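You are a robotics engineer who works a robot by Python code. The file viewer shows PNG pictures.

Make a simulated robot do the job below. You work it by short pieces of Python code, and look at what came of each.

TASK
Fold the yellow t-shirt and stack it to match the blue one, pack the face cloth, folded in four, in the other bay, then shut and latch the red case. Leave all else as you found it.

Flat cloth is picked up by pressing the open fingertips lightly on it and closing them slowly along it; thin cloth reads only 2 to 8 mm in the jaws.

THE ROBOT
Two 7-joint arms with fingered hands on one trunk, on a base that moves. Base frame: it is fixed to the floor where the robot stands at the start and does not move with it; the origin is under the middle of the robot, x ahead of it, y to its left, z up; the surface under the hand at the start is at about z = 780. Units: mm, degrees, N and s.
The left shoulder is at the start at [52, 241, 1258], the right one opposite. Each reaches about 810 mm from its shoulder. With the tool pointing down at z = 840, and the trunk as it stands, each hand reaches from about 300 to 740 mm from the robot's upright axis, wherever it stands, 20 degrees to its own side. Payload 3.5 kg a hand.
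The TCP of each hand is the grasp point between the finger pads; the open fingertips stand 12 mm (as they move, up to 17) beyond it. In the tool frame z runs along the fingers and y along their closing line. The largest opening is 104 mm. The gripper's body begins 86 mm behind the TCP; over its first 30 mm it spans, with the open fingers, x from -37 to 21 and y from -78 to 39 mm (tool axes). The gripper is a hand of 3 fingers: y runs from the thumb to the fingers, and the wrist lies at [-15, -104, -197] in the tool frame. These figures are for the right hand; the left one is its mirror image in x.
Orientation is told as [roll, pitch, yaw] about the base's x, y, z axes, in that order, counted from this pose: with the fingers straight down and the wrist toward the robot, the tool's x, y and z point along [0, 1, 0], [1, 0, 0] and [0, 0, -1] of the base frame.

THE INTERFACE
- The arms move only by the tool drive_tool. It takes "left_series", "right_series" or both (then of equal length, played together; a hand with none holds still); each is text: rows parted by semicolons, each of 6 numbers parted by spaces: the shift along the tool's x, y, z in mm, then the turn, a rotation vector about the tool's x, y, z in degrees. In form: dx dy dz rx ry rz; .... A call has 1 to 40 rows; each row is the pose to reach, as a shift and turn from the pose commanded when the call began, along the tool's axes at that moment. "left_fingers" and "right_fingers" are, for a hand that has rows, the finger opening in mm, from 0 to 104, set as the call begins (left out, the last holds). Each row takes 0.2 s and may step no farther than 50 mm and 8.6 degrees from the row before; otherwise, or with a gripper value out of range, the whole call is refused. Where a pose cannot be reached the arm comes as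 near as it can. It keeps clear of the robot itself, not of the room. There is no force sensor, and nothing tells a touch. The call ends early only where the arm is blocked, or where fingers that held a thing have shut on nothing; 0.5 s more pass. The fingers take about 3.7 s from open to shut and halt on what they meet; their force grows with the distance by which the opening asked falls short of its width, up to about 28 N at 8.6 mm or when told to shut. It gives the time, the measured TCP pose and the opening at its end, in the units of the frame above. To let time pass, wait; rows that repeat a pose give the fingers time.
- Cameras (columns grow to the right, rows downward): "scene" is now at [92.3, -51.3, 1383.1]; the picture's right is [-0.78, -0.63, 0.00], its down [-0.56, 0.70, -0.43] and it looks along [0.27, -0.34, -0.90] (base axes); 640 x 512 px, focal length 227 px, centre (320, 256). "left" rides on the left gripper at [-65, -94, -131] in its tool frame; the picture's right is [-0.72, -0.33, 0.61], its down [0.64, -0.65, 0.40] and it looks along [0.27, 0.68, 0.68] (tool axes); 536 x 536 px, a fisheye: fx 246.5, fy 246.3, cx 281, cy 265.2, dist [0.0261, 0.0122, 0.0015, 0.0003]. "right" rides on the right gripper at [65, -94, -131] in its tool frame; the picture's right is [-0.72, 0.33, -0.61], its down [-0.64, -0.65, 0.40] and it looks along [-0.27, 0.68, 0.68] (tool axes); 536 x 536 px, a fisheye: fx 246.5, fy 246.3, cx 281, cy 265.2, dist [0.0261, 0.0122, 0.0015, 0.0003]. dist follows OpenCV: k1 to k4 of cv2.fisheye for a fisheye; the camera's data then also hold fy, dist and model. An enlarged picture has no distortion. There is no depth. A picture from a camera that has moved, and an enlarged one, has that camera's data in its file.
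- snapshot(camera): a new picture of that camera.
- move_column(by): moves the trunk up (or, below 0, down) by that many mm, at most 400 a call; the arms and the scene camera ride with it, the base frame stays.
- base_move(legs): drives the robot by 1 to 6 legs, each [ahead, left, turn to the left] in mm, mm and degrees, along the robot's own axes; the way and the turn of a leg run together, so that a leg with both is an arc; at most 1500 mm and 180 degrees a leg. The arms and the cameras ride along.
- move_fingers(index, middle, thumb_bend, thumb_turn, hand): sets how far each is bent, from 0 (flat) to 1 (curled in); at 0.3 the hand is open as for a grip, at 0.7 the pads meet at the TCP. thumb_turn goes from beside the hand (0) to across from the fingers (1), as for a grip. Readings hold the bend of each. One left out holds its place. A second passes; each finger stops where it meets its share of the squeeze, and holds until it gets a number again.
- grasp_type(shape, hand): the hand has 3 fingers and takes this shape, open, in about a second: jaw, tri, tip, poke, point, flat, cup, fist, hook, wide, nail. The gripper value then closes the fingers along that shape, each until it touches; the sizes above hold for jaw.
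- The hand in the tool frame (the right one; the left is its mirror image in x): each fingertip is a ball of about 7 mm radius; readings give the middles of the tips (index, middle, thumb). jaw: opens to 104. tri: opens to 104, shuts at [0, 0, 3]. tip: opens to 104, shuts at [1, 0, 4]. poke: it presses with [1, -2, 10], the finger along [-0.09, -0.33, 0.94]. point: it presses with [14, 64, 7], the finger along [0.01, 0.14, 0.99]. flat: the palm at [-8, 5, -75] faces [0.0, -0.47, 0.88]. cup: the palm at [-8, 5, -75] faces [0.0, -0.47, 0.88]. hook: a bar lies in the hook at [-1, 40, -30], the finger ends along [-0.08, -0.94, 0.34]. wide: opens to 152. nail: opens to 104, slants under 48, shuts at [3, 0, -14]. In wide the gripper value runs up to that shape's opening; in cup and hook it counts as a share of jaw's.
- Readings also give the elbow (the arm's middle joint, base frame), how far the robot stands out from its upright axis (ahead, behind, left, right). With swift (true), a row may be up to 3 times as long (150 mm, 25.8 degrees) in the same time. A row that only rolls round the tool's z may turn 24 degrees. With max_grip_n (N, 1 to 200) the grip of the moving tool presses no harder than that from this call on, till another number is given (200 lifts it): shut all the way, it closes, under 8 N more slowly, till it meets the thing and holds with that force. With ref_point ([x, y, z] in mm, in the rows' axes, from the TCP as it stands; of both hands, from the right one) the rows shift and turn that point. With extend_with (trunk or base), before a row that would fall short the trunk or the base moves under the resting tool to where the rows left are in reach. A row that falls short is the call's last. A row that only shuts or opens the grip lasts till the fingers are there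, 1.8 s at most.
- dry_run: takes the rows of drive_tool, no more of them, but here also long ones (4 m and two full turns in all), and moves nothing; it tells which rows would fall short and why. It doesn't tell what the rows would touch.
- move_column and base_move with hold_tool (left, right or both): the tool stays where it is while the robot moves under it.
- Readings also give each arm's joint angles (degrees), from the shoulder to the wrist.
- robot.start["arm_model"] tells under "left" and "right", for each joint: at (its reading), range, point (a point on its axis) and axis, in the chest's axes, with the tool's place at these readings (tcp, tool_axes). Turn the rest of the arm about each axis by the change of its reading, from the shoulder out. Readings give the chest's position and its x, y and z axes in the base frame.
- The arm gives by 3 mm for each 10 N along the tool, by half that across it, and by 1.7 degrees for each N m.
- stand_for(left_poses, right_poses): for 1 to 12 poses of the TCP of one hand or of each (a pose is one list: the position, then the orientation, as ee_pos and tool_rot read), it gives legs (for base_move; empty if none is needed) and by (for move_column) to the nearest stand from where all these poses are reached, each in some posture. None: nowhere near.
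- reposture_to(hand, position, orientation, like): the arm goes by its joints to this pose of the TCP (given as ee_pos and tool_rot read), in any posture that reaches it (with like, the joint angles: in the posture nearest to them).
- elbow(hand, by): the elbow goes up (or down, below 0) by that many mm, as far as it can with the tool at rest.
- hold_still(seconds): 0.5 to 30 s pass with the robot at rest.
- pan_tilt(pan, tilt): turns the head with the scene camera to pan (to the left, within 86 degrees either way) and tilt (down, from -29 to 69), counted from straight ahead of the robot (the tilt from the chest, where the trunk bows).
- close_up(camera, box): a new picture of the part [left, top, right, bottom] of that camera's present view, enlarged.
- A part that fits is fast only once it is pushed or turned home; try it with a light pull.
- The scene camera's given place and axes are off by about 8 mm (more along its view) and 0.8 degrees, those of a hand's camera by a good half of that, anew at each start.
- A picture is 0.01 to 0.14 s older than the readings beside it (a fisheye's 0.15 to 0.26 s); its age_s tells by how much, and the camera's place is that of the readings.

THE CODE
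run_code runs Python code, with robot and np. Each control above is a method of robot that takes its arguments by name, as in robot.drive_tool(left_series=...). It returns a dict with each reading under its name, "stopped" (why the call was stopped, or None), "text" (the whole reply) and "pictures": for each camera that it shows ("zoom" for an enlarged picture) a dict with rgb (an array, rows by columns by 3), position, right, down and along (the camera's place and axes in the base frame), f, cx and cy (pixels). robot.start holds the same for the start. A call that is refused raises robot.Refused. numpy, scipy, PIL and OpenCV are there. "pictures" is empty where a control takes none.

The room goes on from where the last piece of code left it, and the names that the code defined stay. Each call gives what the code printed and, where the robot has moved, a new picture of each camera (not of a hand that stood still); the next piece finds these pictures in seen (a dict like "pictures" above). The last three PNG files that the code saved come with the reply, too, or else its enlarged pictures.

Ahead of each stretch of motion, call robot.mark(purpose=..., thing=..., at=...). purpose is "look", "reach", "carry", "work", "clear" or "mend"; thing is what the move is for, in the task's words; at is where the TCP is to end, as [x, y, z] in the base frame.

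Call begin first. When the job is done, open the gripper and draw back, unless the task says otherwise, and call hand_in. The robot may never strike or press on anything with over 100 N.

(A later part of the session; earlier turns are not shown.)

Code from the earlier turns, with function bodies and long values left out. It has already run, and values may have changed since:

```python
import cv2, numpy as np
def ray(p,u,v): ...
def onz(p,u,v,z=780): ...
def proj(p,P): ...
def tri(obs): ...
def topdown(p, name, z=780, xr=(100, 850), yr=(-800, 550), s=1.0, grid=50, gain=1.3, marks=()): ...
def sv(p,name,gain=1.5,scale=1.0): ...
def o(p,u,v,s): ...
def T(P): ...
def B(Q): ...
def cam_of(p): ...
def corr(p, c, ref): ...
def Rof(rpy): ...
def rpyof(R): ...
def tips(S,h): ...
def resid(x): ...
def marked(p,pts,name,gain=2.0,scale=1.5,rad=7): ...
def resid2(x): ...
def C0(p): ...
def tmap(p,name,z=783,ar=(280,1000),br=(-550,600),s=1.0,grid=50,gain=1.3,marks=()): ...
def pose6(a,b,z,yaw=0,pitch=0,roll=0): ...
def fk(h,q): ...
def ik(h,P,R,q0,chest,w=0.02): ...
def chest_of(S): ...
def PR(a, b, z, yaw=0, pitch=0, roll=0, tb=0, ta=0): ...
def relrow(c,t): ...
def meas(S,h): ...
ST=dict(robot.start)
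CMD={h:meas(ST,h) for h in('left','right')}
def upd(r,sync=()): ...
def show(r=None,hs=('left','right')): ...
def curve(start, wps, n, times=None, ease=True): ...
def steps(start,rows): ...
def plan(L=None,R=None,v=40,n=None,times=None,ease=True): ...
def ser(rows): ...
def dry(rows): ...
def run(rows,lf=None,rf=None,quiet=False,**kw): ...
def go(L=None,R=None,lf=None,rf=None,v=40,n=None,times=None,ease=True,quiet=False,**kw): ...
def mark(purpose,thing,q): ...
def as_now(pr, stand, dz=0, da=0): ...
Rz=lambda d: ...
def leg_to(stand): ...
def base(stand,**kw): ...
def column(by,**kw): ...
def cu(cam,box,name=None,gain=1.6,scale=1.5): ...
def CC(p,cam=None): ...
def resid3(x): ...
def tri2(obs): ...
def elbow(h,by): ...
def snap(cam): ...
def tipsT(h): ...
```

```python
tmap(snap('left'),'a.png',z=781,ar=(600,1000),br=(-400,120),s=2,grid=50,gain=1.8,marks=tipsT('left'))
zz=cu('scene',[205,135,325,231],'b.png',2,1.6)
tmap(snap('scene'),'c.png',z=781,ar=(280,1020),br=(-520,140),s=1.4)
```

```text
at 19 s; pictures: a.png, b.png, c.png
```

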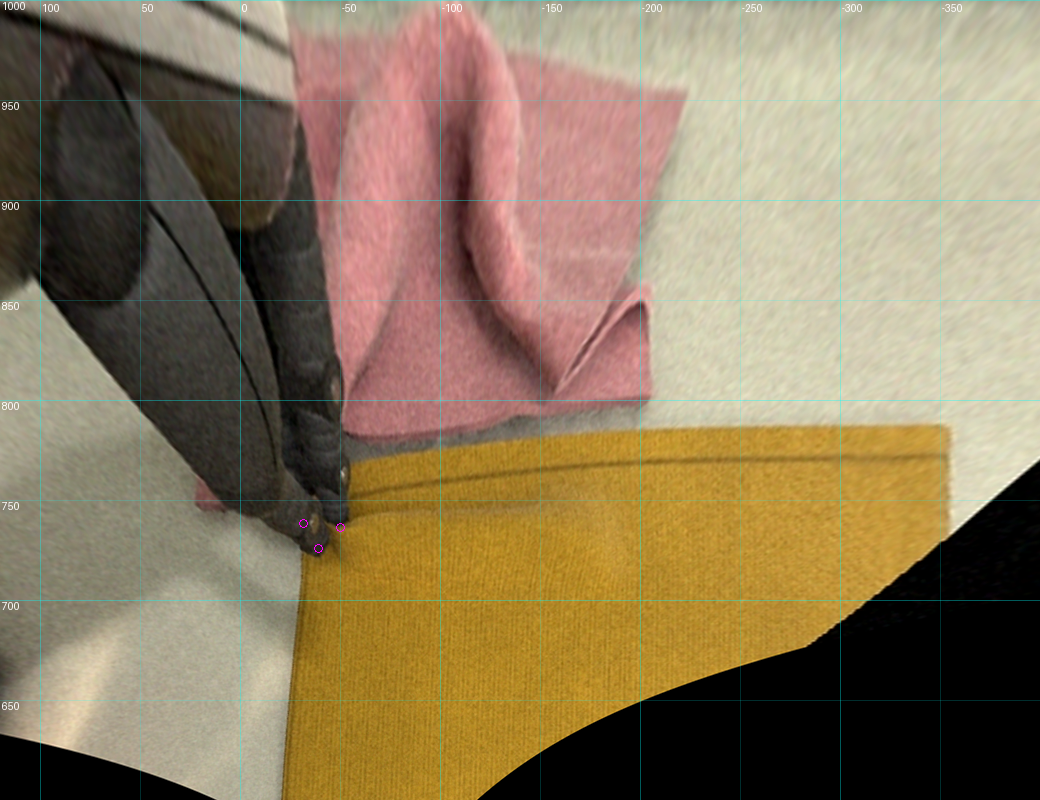

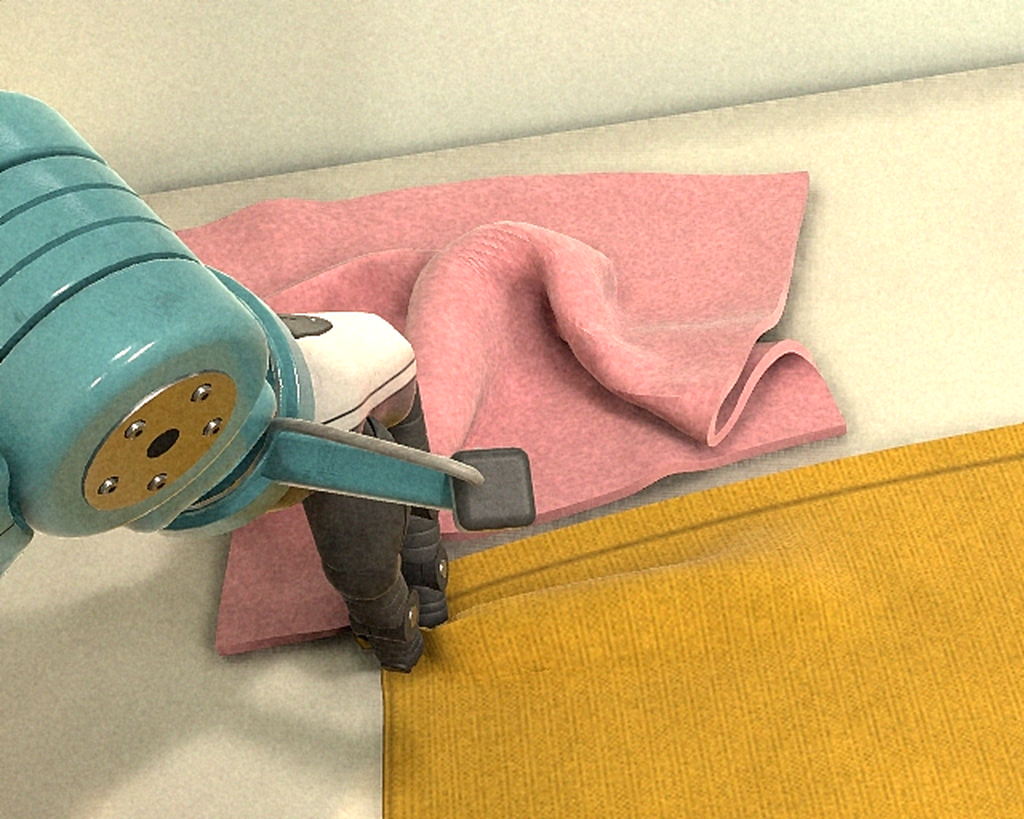

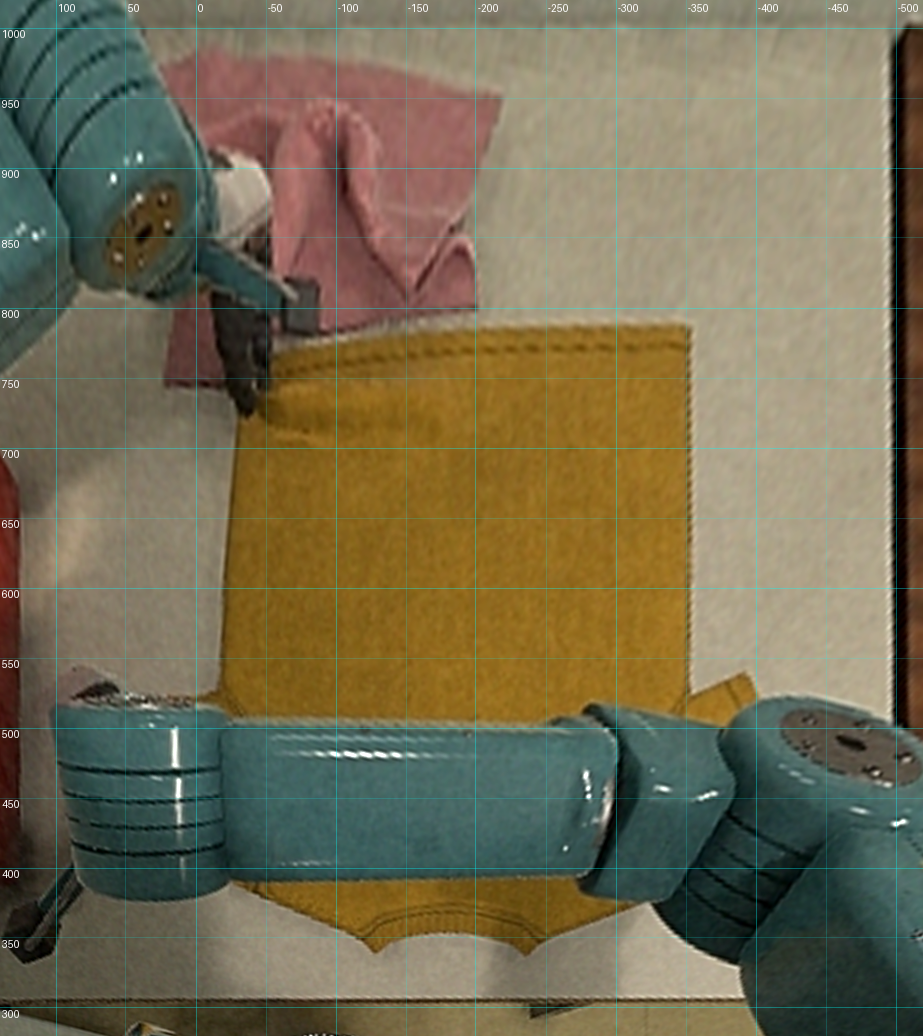

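```python
mark('work','yellow t-shirt: fold the left side in',(450,-230,805))
r=go([PR(731,-47,822,-12)],[PR(445,22,842,30)],n=4)
zz=cu('scene',[205,135,325,231],'b.png',2,1.6)
cu('left',[205,235,365,395],'a.png',2.2,1.5);
```

```text
left tcp [731.9 -46.6 820.1] err [ 0.9  0.4 -1.9] rpyT [  0.    0.  -11.9] w 0.0 elbow [477.9 217.7 971. ] q [63, 31, -54, 92, 30, -78, 49]
right tcp [445.5  21.  840.5] err [ 0.5 -1.  -1.5] rpyT [ 0.1  0.2 29.9] w 0.0 elbow [ 370.  -315.9  972. ] q [69, -8, -86, 108, 28, -90, 62]
t 20.5 base [ 77.7 -65.9] -14.2 chest [ 150.4  -86.6 1129.6] travel [-224.0, 530.0]
at 21 s; pictures: scene, right, left, b.png, a.png
```

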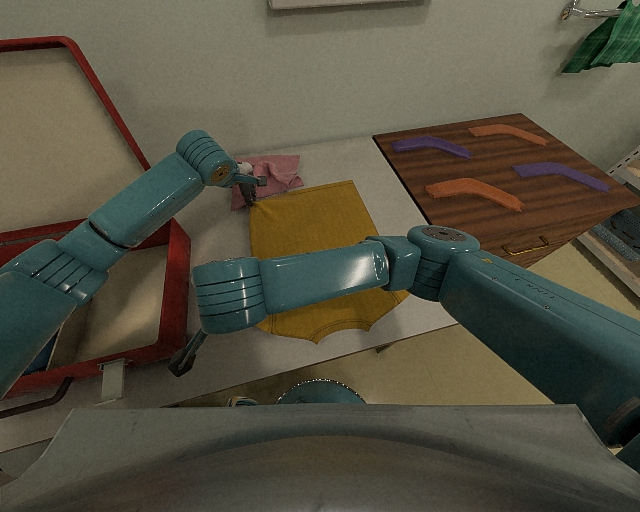

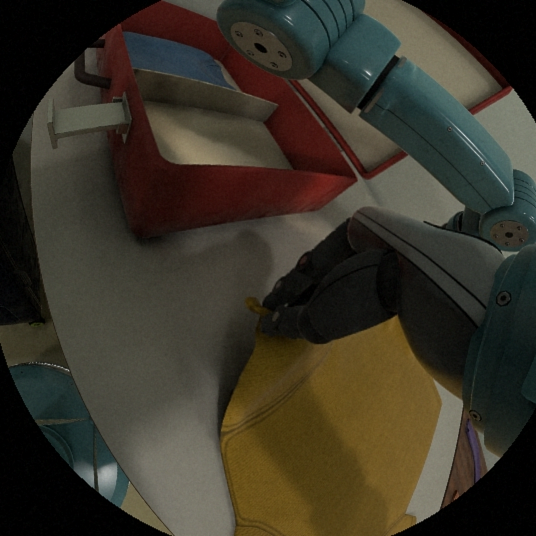

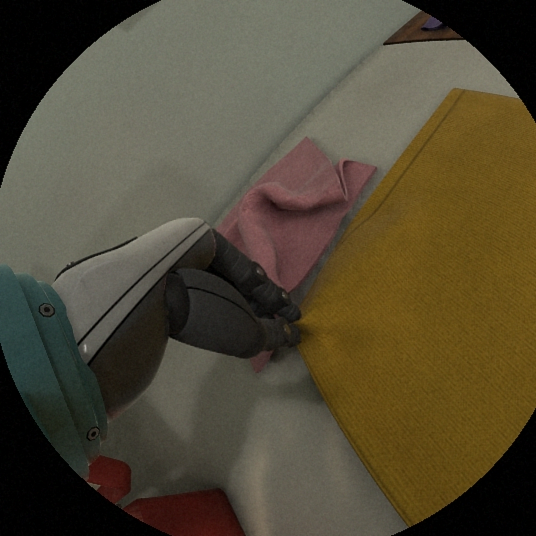

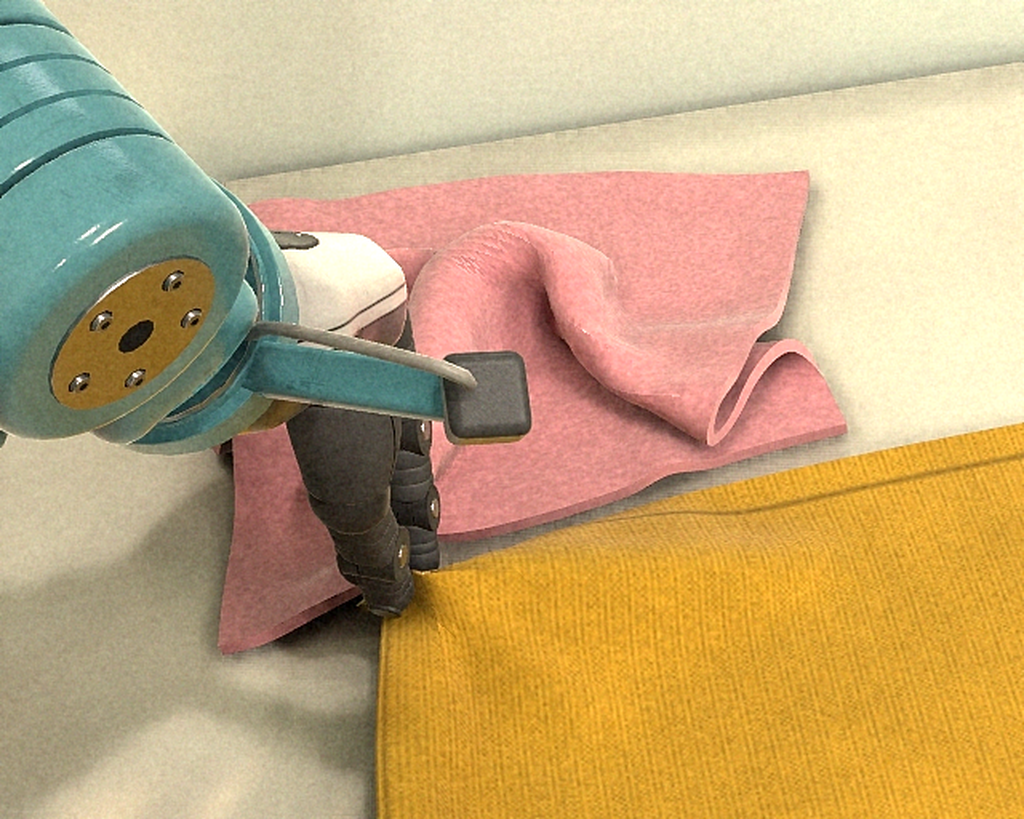

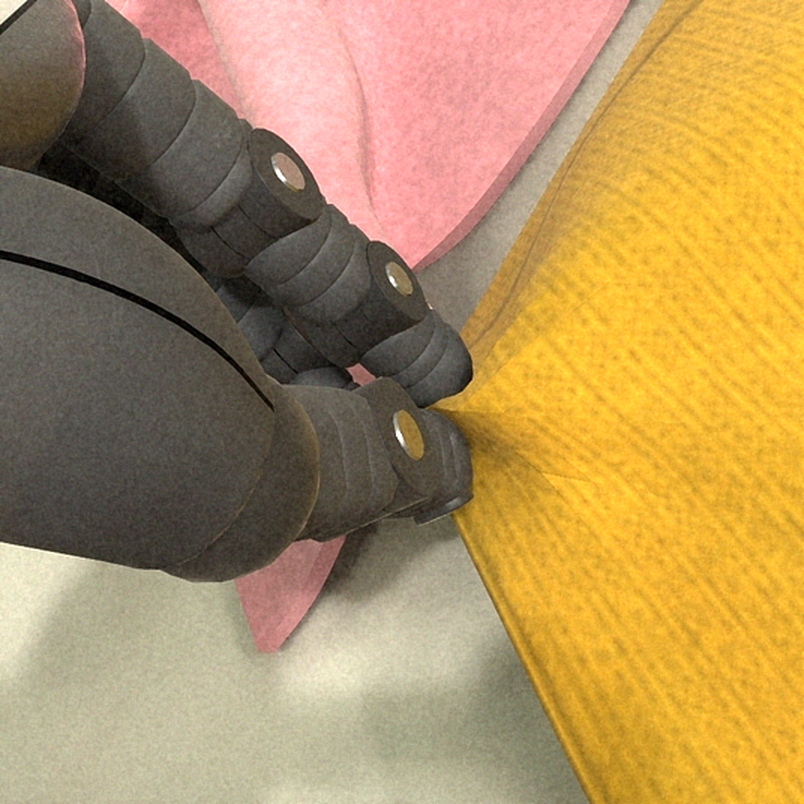

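```python
rows=plan([PR(733,-70,834,-12,tb=3),PR(735,-105,836,-12,tb=8)],[PR(446,-30,885,28,tb=3),PR(448,-115,897,22,tb=10)],v=35); dry(rows)
r=run(rows)
zz=cu('scene',[205,135,405,295],'b.png',1.7,1.6)
```

```text
every row is in reach
left fingertips at the last pose, as now bent (base frame): [[676.0, -315.0, 829.0], [683.0, -299.0, 832.0], [669.0, -302.0, 831.0]]
right fingertips at the last pose, as now bent (base frame): [[400.0, -231.0, 893.0], [402.0, -247.0, 889.0], [387.0, -238.0, 891.0]]
left tcp [ 736.1 -104.6  834.7] err [ 1.1  0.4 -1.3] rpyT [  7.9   1.5 -11.8] w 0.0 elbow [498.8 143.6 988. ] q [71, 18, -59, 80, 25, -86, 48]
right tcp [ 448.3 -115.6  895.6] err [ 0.3 -0.6 -1.4] rpyT [ 9.1 -3.7 21.7] w 0.0 elbow [ 346.6 -473.  1010.1] q [77, 22, -80, 134, 38, -84, 71]
t 22.7 base [ 77.8 -65.8] -14.2 chest [ 150.2  -86.4 1130. ] travel [-224.0, 530.0]
at 23 s; pictures: scene, right, left, b.png
```

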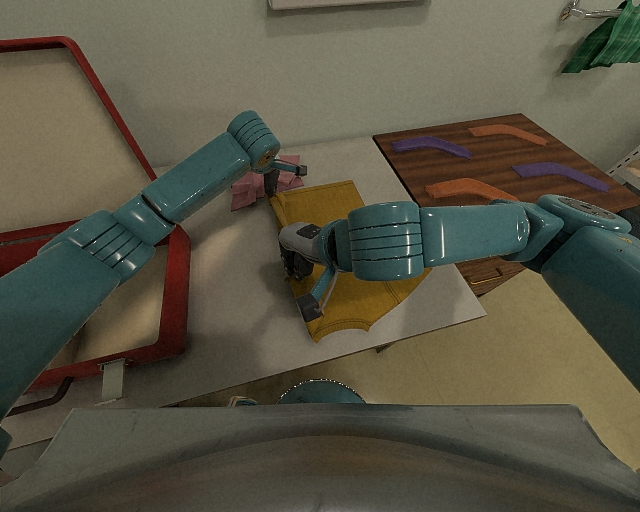

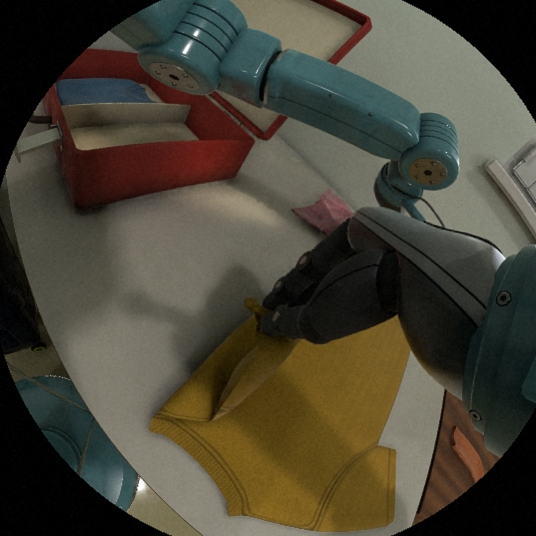

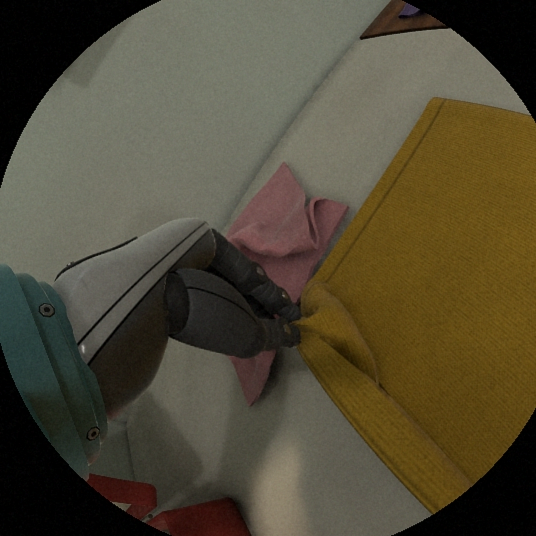

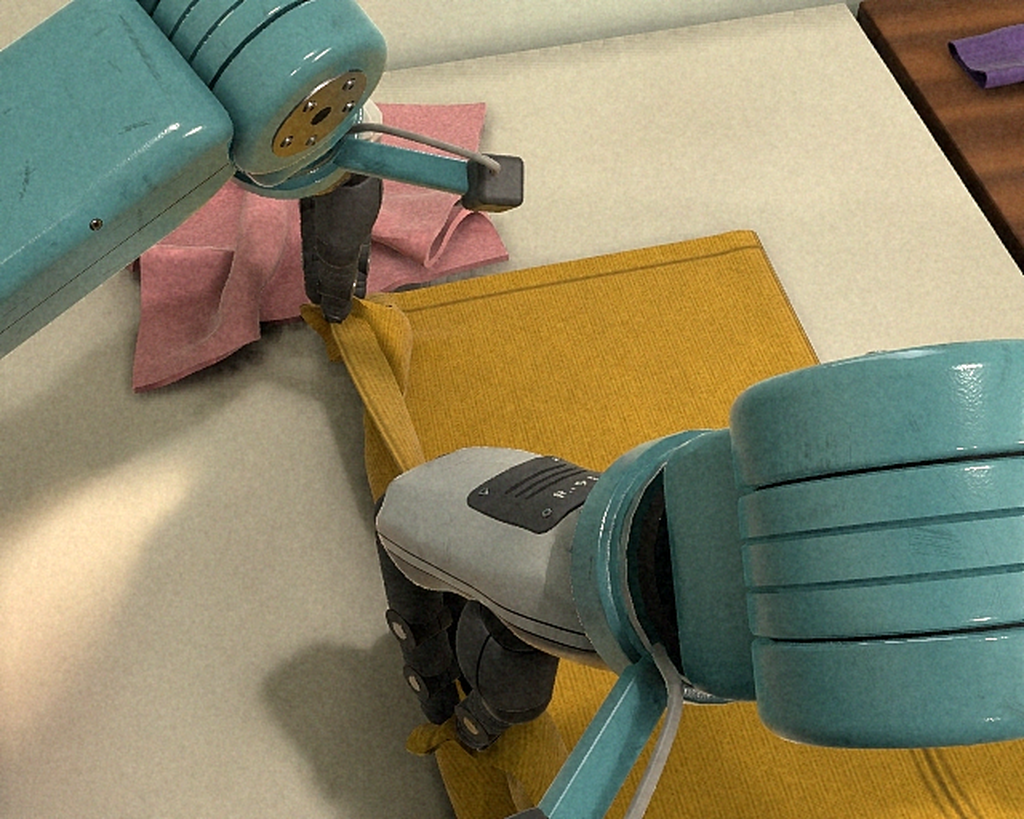

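```python
def chest_at(stand):
    x,y,hd=ST['robot x, y, heading']; cp,cR=chest_of(ST); Rr=Rz(stand[2]-16.5-hd)
    return Rr@(cp-[x,y,0])+B([stand[0],stand[1],0]),Rr@cR
def chk(h,prs,stand=None):
    ch=chest_at(stand) if stand else chest_of(ST); q=ST[h+'_joint angles']
    for pr in prs:
        q,e,pts=ik(h,pr[0],pr[1],q,ch); print('  ',h,'err %.1f'%e,'q',q.round().astype(int).tolist(),'elbow',T(pts[3]),'wrist',T(pts[5]),'cam',T(pr[0]+pr[1]@np.array([-65 if h=='left' else 65,-94,-131])))
for stand in [None,(75,-200,-12),(70,-250,-5),(70,-300,5)]:
    print(stand)
    chk('left',[CMD['left'],PR(735,-135,830,-12,tb=30),PR(735,-150,812,-5,tb=52)],stand)
    chk('right',[CMD['right'],PR(448,-190,860,15,tb=30),PR(448,-228,812,10,tb=55)],stand)
    L=[CMD['left'],PR(735,-135,830,-12,tb=30),PR(735,-150,812,-5,tb=52)]; R=[CMD['right'],PR(448,-190,860,15,tb=30),PR(448,-228,812,10,tb=55)]
    if stand: L=[as_now(p,stand) for p in L]; R=[as_now(p,stand) for p in R]
    print(robot.dry_run(**ser({'left':L,'right':R}))['text'].split('left fingertips')[0])
```

```text
None
   left err 0.0 q [71, 18, -59, 81, 25, -86, 48] elbow [499.3 143.2 988.9] wrist [ 636.   -96.4 1036.5] cam [ 629.5 -166.8  959.6]
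   left err 0.0 q [79, -1, -70, 54, 19, -93, 41] elbow [ 494.4   39.4 1021.3] wrist [ 636.  -202.  1019.1] cam [ 629.5 -238.6  921.4]
   left err 24.0 q [82, -20, -90, 22, 21, -88, 42] elbow [ 446.9  -48.8 1035.9] wrist [ 611.2 -263.   962.1] cam [ 635.7 -288.1  848.1]
   right err 0.0 q [77, 21, -79, 134, 38, -84, 71] elbow [ 347.4 -472.1 1011. ] wrist [ 356.9 -201.5 1082. ] cam [ 336.5 -113.1 1030.4]
   right err 0.0 q [62, 50, -76, 137, 35, -50, 71] elbow [ 222.  -572.4  993.8] wrist [ 351.1 -324.6 1010. ] cam [ 340.4 -222.2  992.7]
   right err 0.0 q [56, 60, -86, 120, 40, -3, 72] elbow [ 168.  -595.1 1003.8] wrist [ 347.8 -408.4  898.2] cam [ 344.1 -308.   926.2]
left hand would fall short: row 3 (row 3: joint 2 at its end (1 is at the shoulder); short by 11.0 mm and 10.0 degrees; the last pose is in reach with the trunk moved by -150.0 mm; with extend_with the robot looks for a place from which the rows are in reach)

(75, -200, -12)
   left err 0.0 q [66, 36, -55, 93, 32, -82, 41] elbow [466.  120.9 989. ] wrist [ 636.1  -96.3 1036.5] cam [ 629.5 -166.8  959.6]
   left err 0.0 q [74, 21, -67, 80, 21, -95, 38] elbow [ 493.2   38.  1001.2] wrist [ 636.  -202.  1019.1] cam [ 629.5 -238.6  921.4]
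   left err 0.0 q [76, 3, -80, 55, 10, -101, 38] elbow [ 485.7  -57.4 1002.3] wrist [ 632.3 -290.6  952.5] cam [ 635.7 -288.1  848.1]
   right err 0.0 q [78, -4, -84, 117, 33, -91, 79] elbow [ 395.5 -468.9 1008.7] wrist [ 356.9 -201.5 1082. ] cam [ 336.5 -113.1 1030.4]
   right err 0.0 q [62, 23, -82, 131, 20, -69, 85] elbow [ 318.2 -595.4  947.4] wrist [ 351.1 -324.6 1010.1] cam [ 340.4 -222.2  992.7]
   right err 0.0 q [40, 39, -74, 123, 11, -27, 90] elbow [ 206.8 -650.   910.7] wrist [ 347.8 -408.4  898.2] cam [ 344.1 -308.   926.2]
every row is in reach

(70, -250, -5)
   left err 0.0 q [68, 31, -56, 86, 34, -77, 34] elbow [433.7  92.1 992.8] wrist [ 636.1  -96.3 1036.5] cam [ 629.5 -166.8  959.6]
   left err 0.0 q [75, 17, -68, 75, 22, -90, 33] elbow [ 461.8   16.6 1005.8] wrist [ 636.  -202.  1019.1] cam [ 629.5 -238.6  921.4]
   left err 0.0 q [77, -1, -81, 50, 9, -95, 35] elbow [ 458.6  -77.7 1006. ] wrist [ 632.3 -290.6  952.5] cam [ 635.7 -288.1  848.1]
   right err 0.0 q [78, -6, -83, 113, 31, -94, 83] elbow [ 420.1 -464.5 1010.1] wrist [ 356.9 -201.5 1082. ] cam [ 336.5 -113.1 1030.4]
   right err 0.0 q [63, 20, -83, 130, 14, -75, 92] elbow [ 365.4 -596.5  945.1] wrist [ 351.1 -324.6 1010.1] cam [ 340.4 -222.2  992.7]
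   right err 0.0 q [38, 37, -75, 125, -4, -34, 103] elbow [ 249.8 -670.6  899.8] wrist [ 347.8 -408.4  898.2] cam [ 344.1 -308.   926.2]
every row is in reach

(70, -300, 5)
   left err 0.0 q [73, 20, -58, 73, 36, -71, 24] elbow [ 400.    49.8 1000.5] wrist [ 636.   -96.3 1036.5] cam [ 629.5 -166.8  959.6]
   left err 0.0 q [78, 7, -70, 63, 23, -81, 26] elbow [ 424.4  -18.8 1015.2] wrist [ 636.  -202.  1019.1] cam [ 629.5 -238.6  921.4]
   left err 0.0 q [78, -12, -83, 36, 9, -83, 31] elbow [ 419.4 -120.6 1016.8] wrist [ 632.3 -290.6  952.5] cam [ 635.7 -288.1  848.1]
   right err 0.0 q [78, -5, -82, 111, 29, -99, 88] elbow [ 453.1 -454.3 1010.1] wrist [ 356.9 -201.5 1082. ] cam [ 336.5 -113.1 1030.4]
   right err 0.0 q [63, 19, -85, 132, 9, -83, 101] elbow [ 422.4 -587.6  946. ] wrist [ 351.1 -324.6 1010.1] cam [ 340.4 -222.2  992.7]
   right err 0.0 q [40, 38, -81, 128, -20, -45, 121] elbow [ 324.7 -687.3  905.6] wrist [ 347.8 -408.4  898.2] cam [ 344.1 -308.   926.2]
every row is in reach
at 24 s; pictures: scene
```

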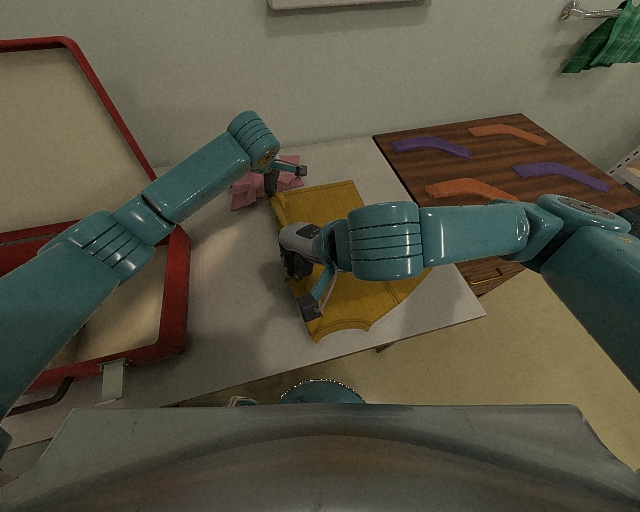

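```python
keep={h:CMD[h] for h in CMD}
r=base((78,-200,-10),hold_tool='both')
print([T(CMD[h][0]-keep[h][0]) for h in CMD])
rows=plan([PR(736,-130,834,-10,tb=30),PR(738,-150,814,-5,tb=54)],[PR(448,-180,868,15,tb=32),PR(448,-226,816,8,tb=56)],v=35); dry(rows)
if not r['stopped']: r=run(rows)
zz=cu('scene',[205,135,445,327],'b.png',1.7,1.6)
```

```text
left tcp [ 734.7 -103.5  834.5] err [0. 0. 0.] rpyT [  8.1   1.7 -11.6] w 0.0 elbow [463.1 119.5 989. ] q [67, 33, -56, 91, 32, -81, 41]
right tcp [ 447.5 -115.   895.7] err [0. 0. 0.] rpyT [ 9.2 -3.5 21.7] w 0.0 elbow [ 405.1 -466.1 1005. ] q [77, -2, -83, 119, 32, -93, 80]
t 26.9 base [  80.5 -206. ] -10.2 chest [ 150.3 -215.4 1129.7] travel [-224.0, 530.0]
[array([-0.3,  1.5, -1.5]), array([-0.5, -0. , -1.3])]
every row is in reach
left fingertips at the last pose, as now bent (base frame): [[668.0, -354.0, 806.0], [670.0, -344.0, 821.0], [658.0, -346.0, 814.0]]
right fingertips at the last pose, as now bent (base frame): [[370.0, -338.0, 819.0], [370.0, -347.0, 805.0], [357.0, -339.0, 813.0]]
left tcp [ 738.1 -149.8  814.1] err [0.1 0.2 0.1] rpyT [53.9  4.  -3.1] w 0.0 elbow [ 476.   -71.8 1006. ] q [77, -3, -81, 47, 8, -98, 36]
right tcp [ 448.7 -226.1  815.7] err [ 0.7 -0.1 -0.3] rpyT [55.7 -6.6  4.7] w 0.0 elbow [ 217.7 -654.1  915. ] q [40, 42, -74, 125, 7, -29, 97]
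t 29.0 base [  80.6 -206.1] -10.2 chest [ 150.7 -215.1 1129.7] travel [-224.0, 530.0]
at 29 s; pictures: scene, right, left, b.png
```

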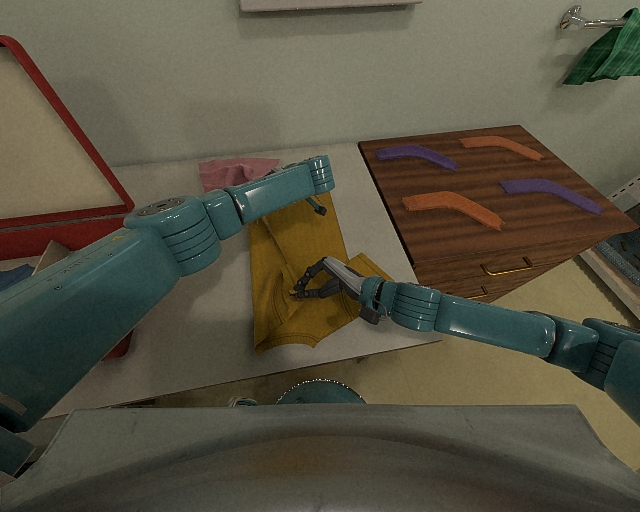

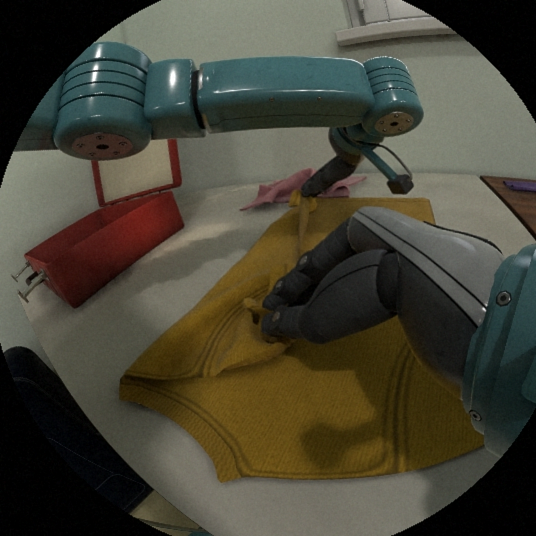

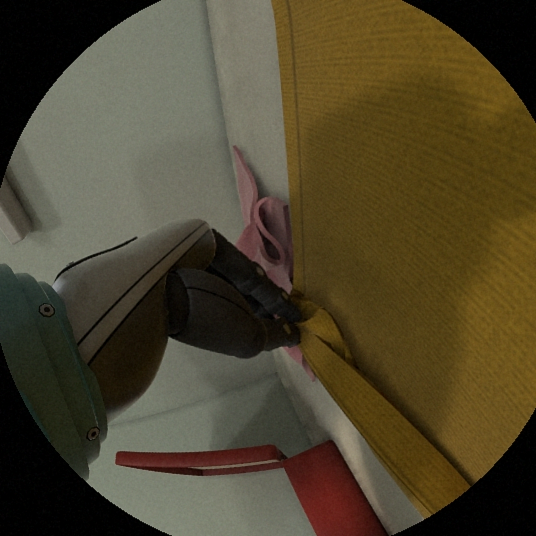

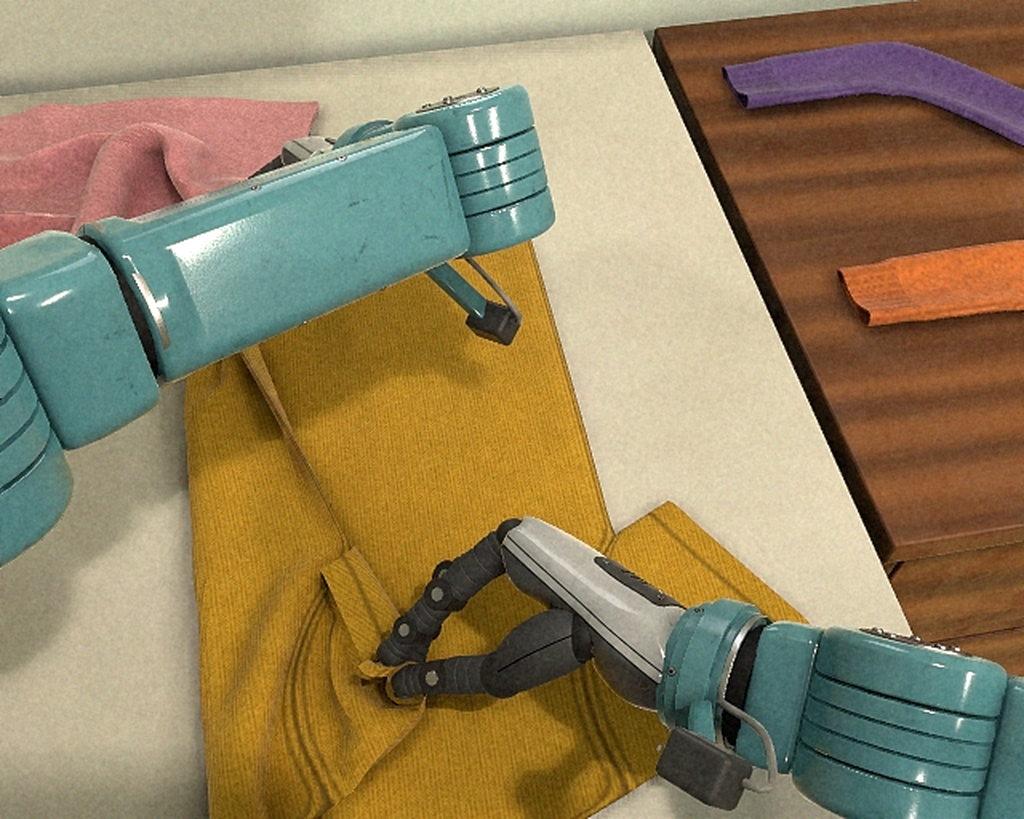

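```python
zs1=cu('scene',[215,165,435,365])
tmap(CC(zs1),'a.png',z=786,ar=(290,830),br=(-480,20),s=2,gain=1.6,marks=[T(CMD[h][0]) for h in CMD])
zr1=cu('right',[215,160,365,310],'b.png',2.2,1.8)
zl1=cu('left',[255,255,415,415],'c.png',2.4,1.5)
```

```text
at 29 s; pictures: a.png, b.png, c.png
```

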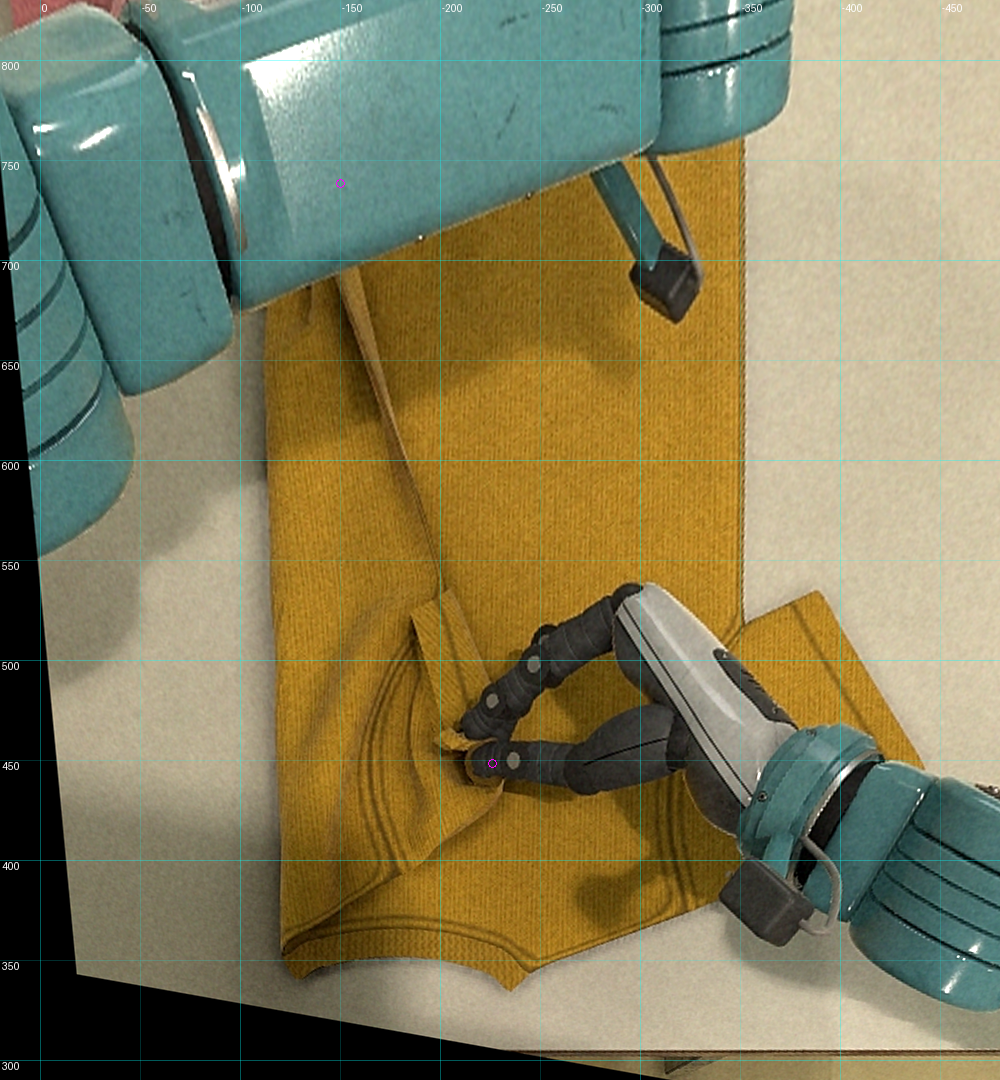

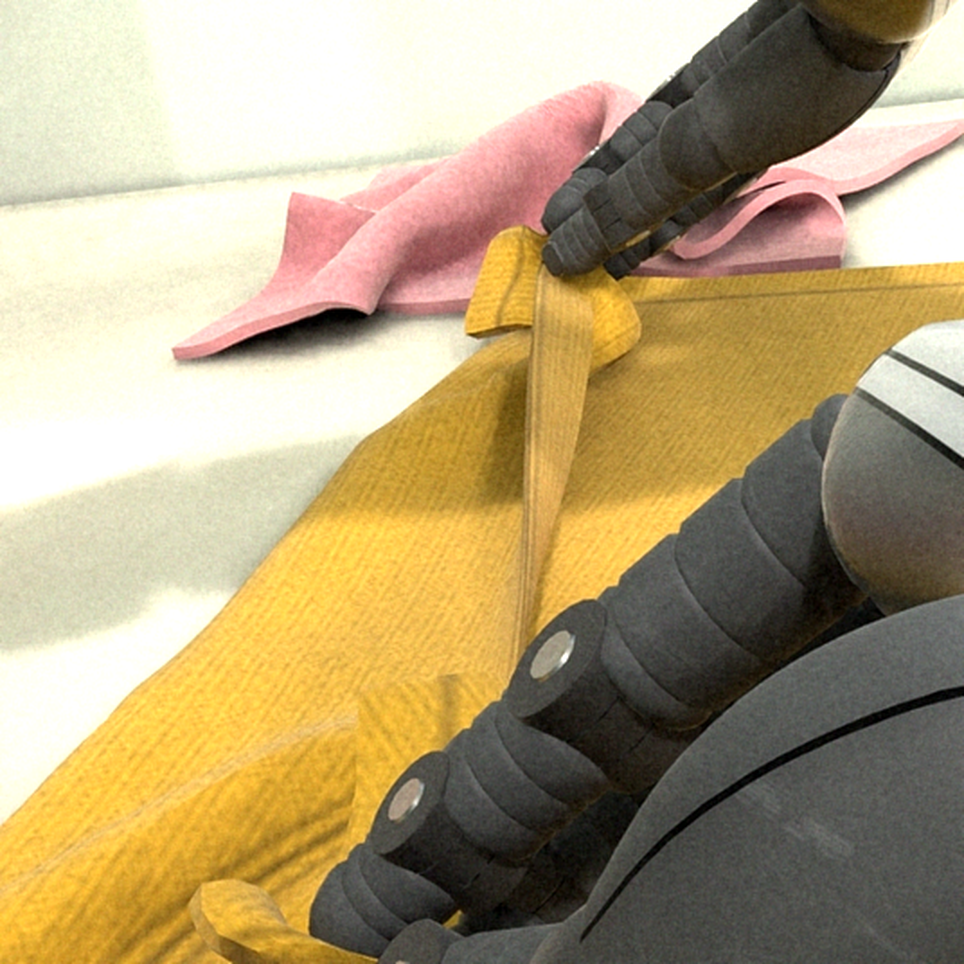

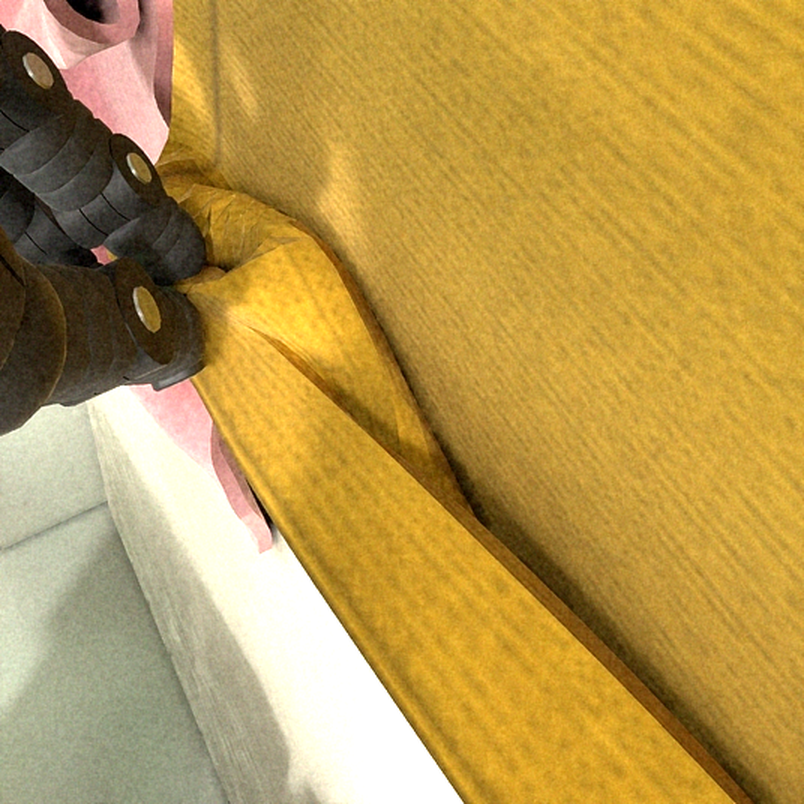

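```python
mark('mend','yellow t-shirt: set the left fold line farther out',(448,-178,808))
L=[PR(737,-137,829,-5,tb=50),PR(736,-112,838,-5,tb=46),PR(735,-72,817,-5,tb=44),PR(736,-88,822,-5,tb=48),PR(737,-105,818,-5,tb=53),PR(738,-117,809,-5,tb=57)]
R=[PR(448,-195,864,8,tb=50),PR(448,-122,896,8,tb=44),PR(448,-62,858,8,tb=42),PR(448,-98,864,8,tb=47),PR(448,-148,848,8,tb=53),PR(448,-177,810,8,tb=60)]
rows=plan(L,R,v=38,times=np.array([1,2.1,3.3,4.2,5.1,6.2])); dry(rows); print(len(rows['left']))
r=run(rows)
def shirtmap(name='a.png',z=786,box=(195,150,455,365),ar=(290,830),br=(-480,20),s=2):
    zq=cu('scene',box); tmap(CC(zq),name,z=z,ar=ar,br=br,s=s,gain=1.6,marks=[T(CMD[h][0]) for h in CMD]); return zq
shirtmap(); zr1=cu('right',[195,150,385,340],'b.png',2.2,1.8)
```

```text
every row is in reach
left fingertips at the last pose, as now bent (base frame): [[677.0, -322.0, 801.0], [679.0, -313.0, 817.0], [668.0, -315.0, 809.0]]
right fingertips at the last pose, as now bent (base frame): [[383.0, -291.0, 813.0], [385.0, -299.0, 798.0], [371.0, -291.0, 807.0]]
16
left tcp [ 737.8 -116.7  809.3] err [-0.2  0.3  0.3] rpyT [57.   4.2 -2.9] w 0.0 elbow [480.4 -44.4 999. ] q [76, 3, -83, 53, 8, -100, 36]
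right tcp [ 448.4 -177.2  810. ] err [ 0.4 -0.2  0. ] rpyT [59.8 -7.1  4.1] w 0.0 elbow [ 227.3 -615.8  889. ] q [38, 33, -76, 120, -2, -28, 103]
t 32.6 base [  80.6 -206.1] -10.2 chest [ 150.5 -215.1 1129.9] travel [-224.0, 530.0]
at 33 s; pictures: scene, right, left, a.png, b.png
```

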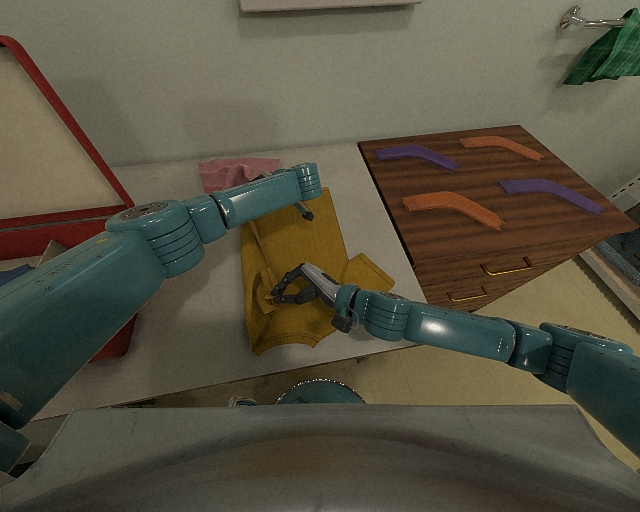

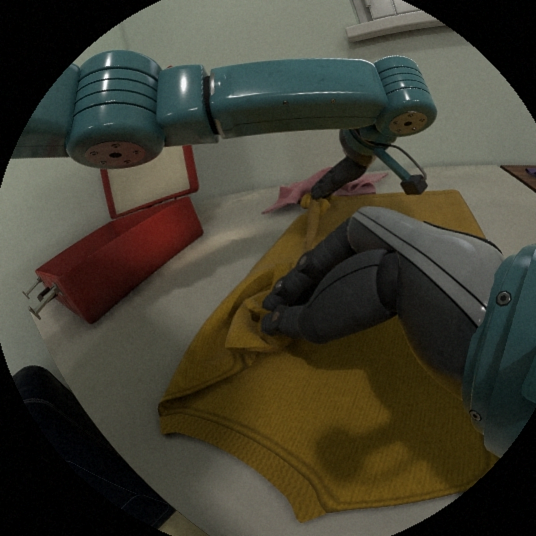

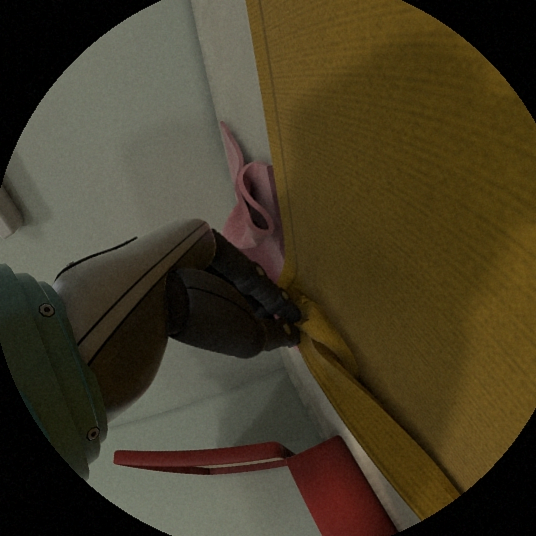

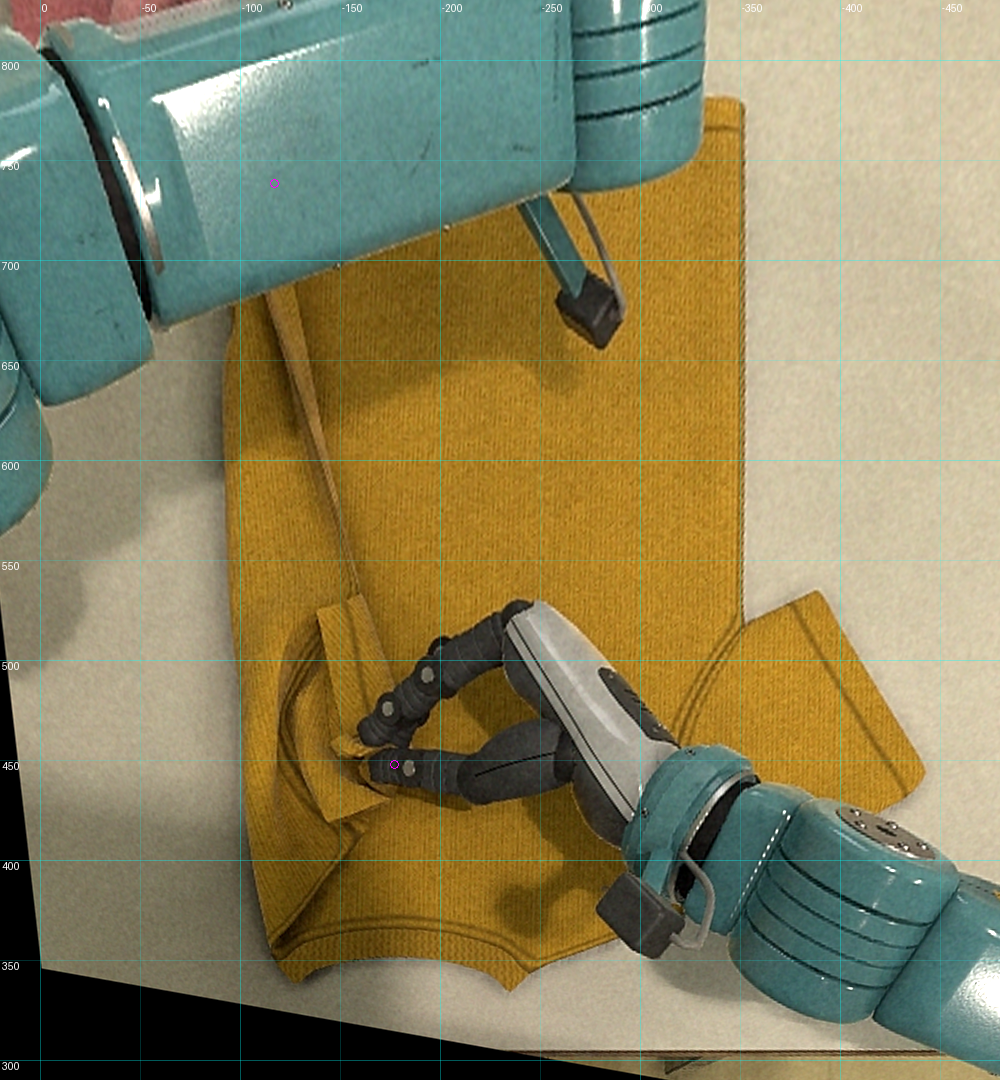

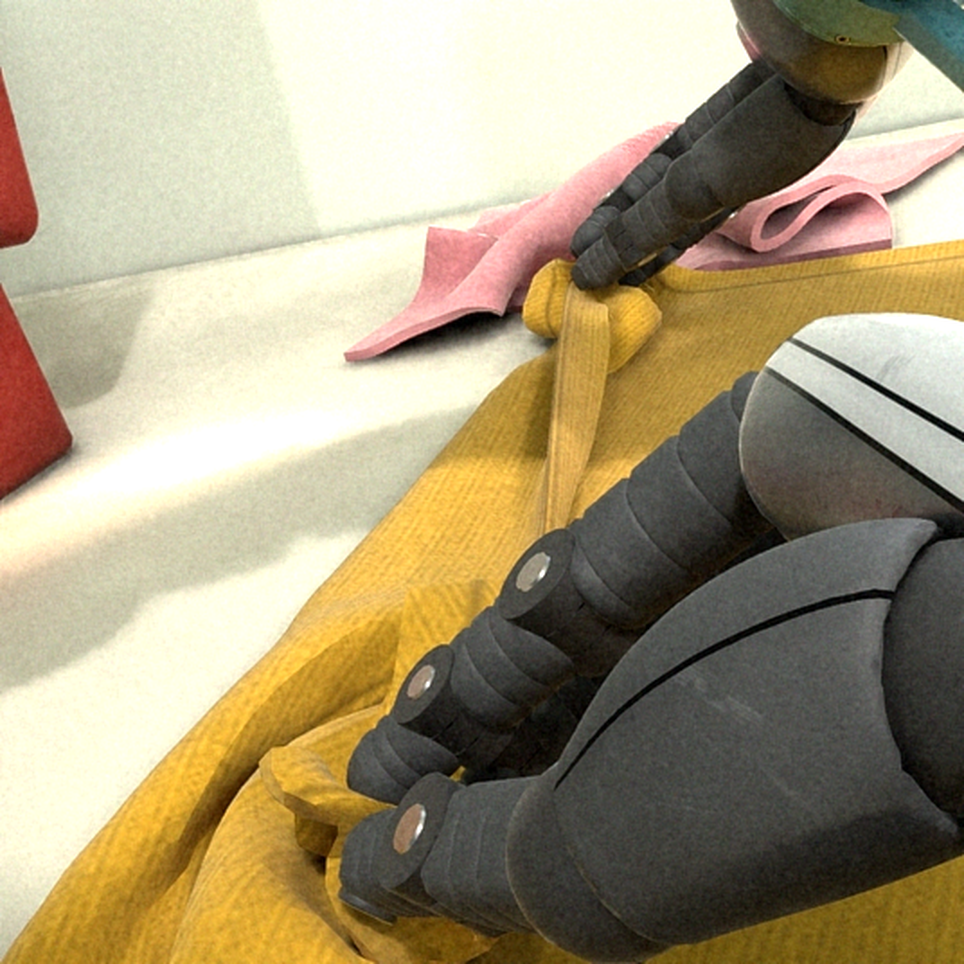

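```python
mark('clear','yellow t-shirt: let the left side go',(448,-250,860))
r=go([PR(738,-126,808,-5,tb=57)],[PR(446,-188,808,8,tb=60)],lf=30,rf=30,n=6)
r=go([PR(738,-150,818,-5,tb=52),PR(735,-185,860,-5,tb=30)],[PR(446,-215,820,8,tb=55),PR(446,-255,860,8,tb=35)],v=35)
shirtmap(); zr1=cu('right',[130,130,400,400],'b.png',2.0,1.8)
```

```text
left tcp [ 738.7 -125.6  808. ] err [0.7 0.4 0. ] rpyT [57.   4.2 -2.9] w 28.5 elbow [ 477.5  -55.7 1000. ] q [76, 0, -83, 50, 8, -99, 36]
right tcp [ 446.3 -187.8  808.2] err [0.3 0.2 0.2] rpyT [59.8 -7.1  4.1] w 30.9 elbow [ 221.6 -624.8  893. ] q [37, 35, -75, 121, -2, -27, 103]
t 34.2 base [  80.6 -206.1] -10.2 chest [ 150.5 -215.2 1129.9] travel [-224.0, 530.0]
left tcp [ 735.6 -185.2  860.3] err [ 0.6 -0.2  0.3] rpyT [30.   2.5 -4.3] w 28.1 elbow [ 491.9  -23.3 1016. ] q [78, 7, -67, 68, 16, -100, 42]
right tcp [ 446.3 -255.   859.7] err [ 0.3 -0.  -0.3] rpyT [34.8 -4.7  6.4] w 30.9 elbow [ 286.7 -665.   975. ] q [62, 41, -82, 139, 20, -61, 94]
t 35.7 base [  80.6 -206.1] -10.2 chest [ 150.5 -215.4 1129.8] travel [-224.0, 530.0]
at 36 s; pictures: scene, right, left, a.png, b.png
```

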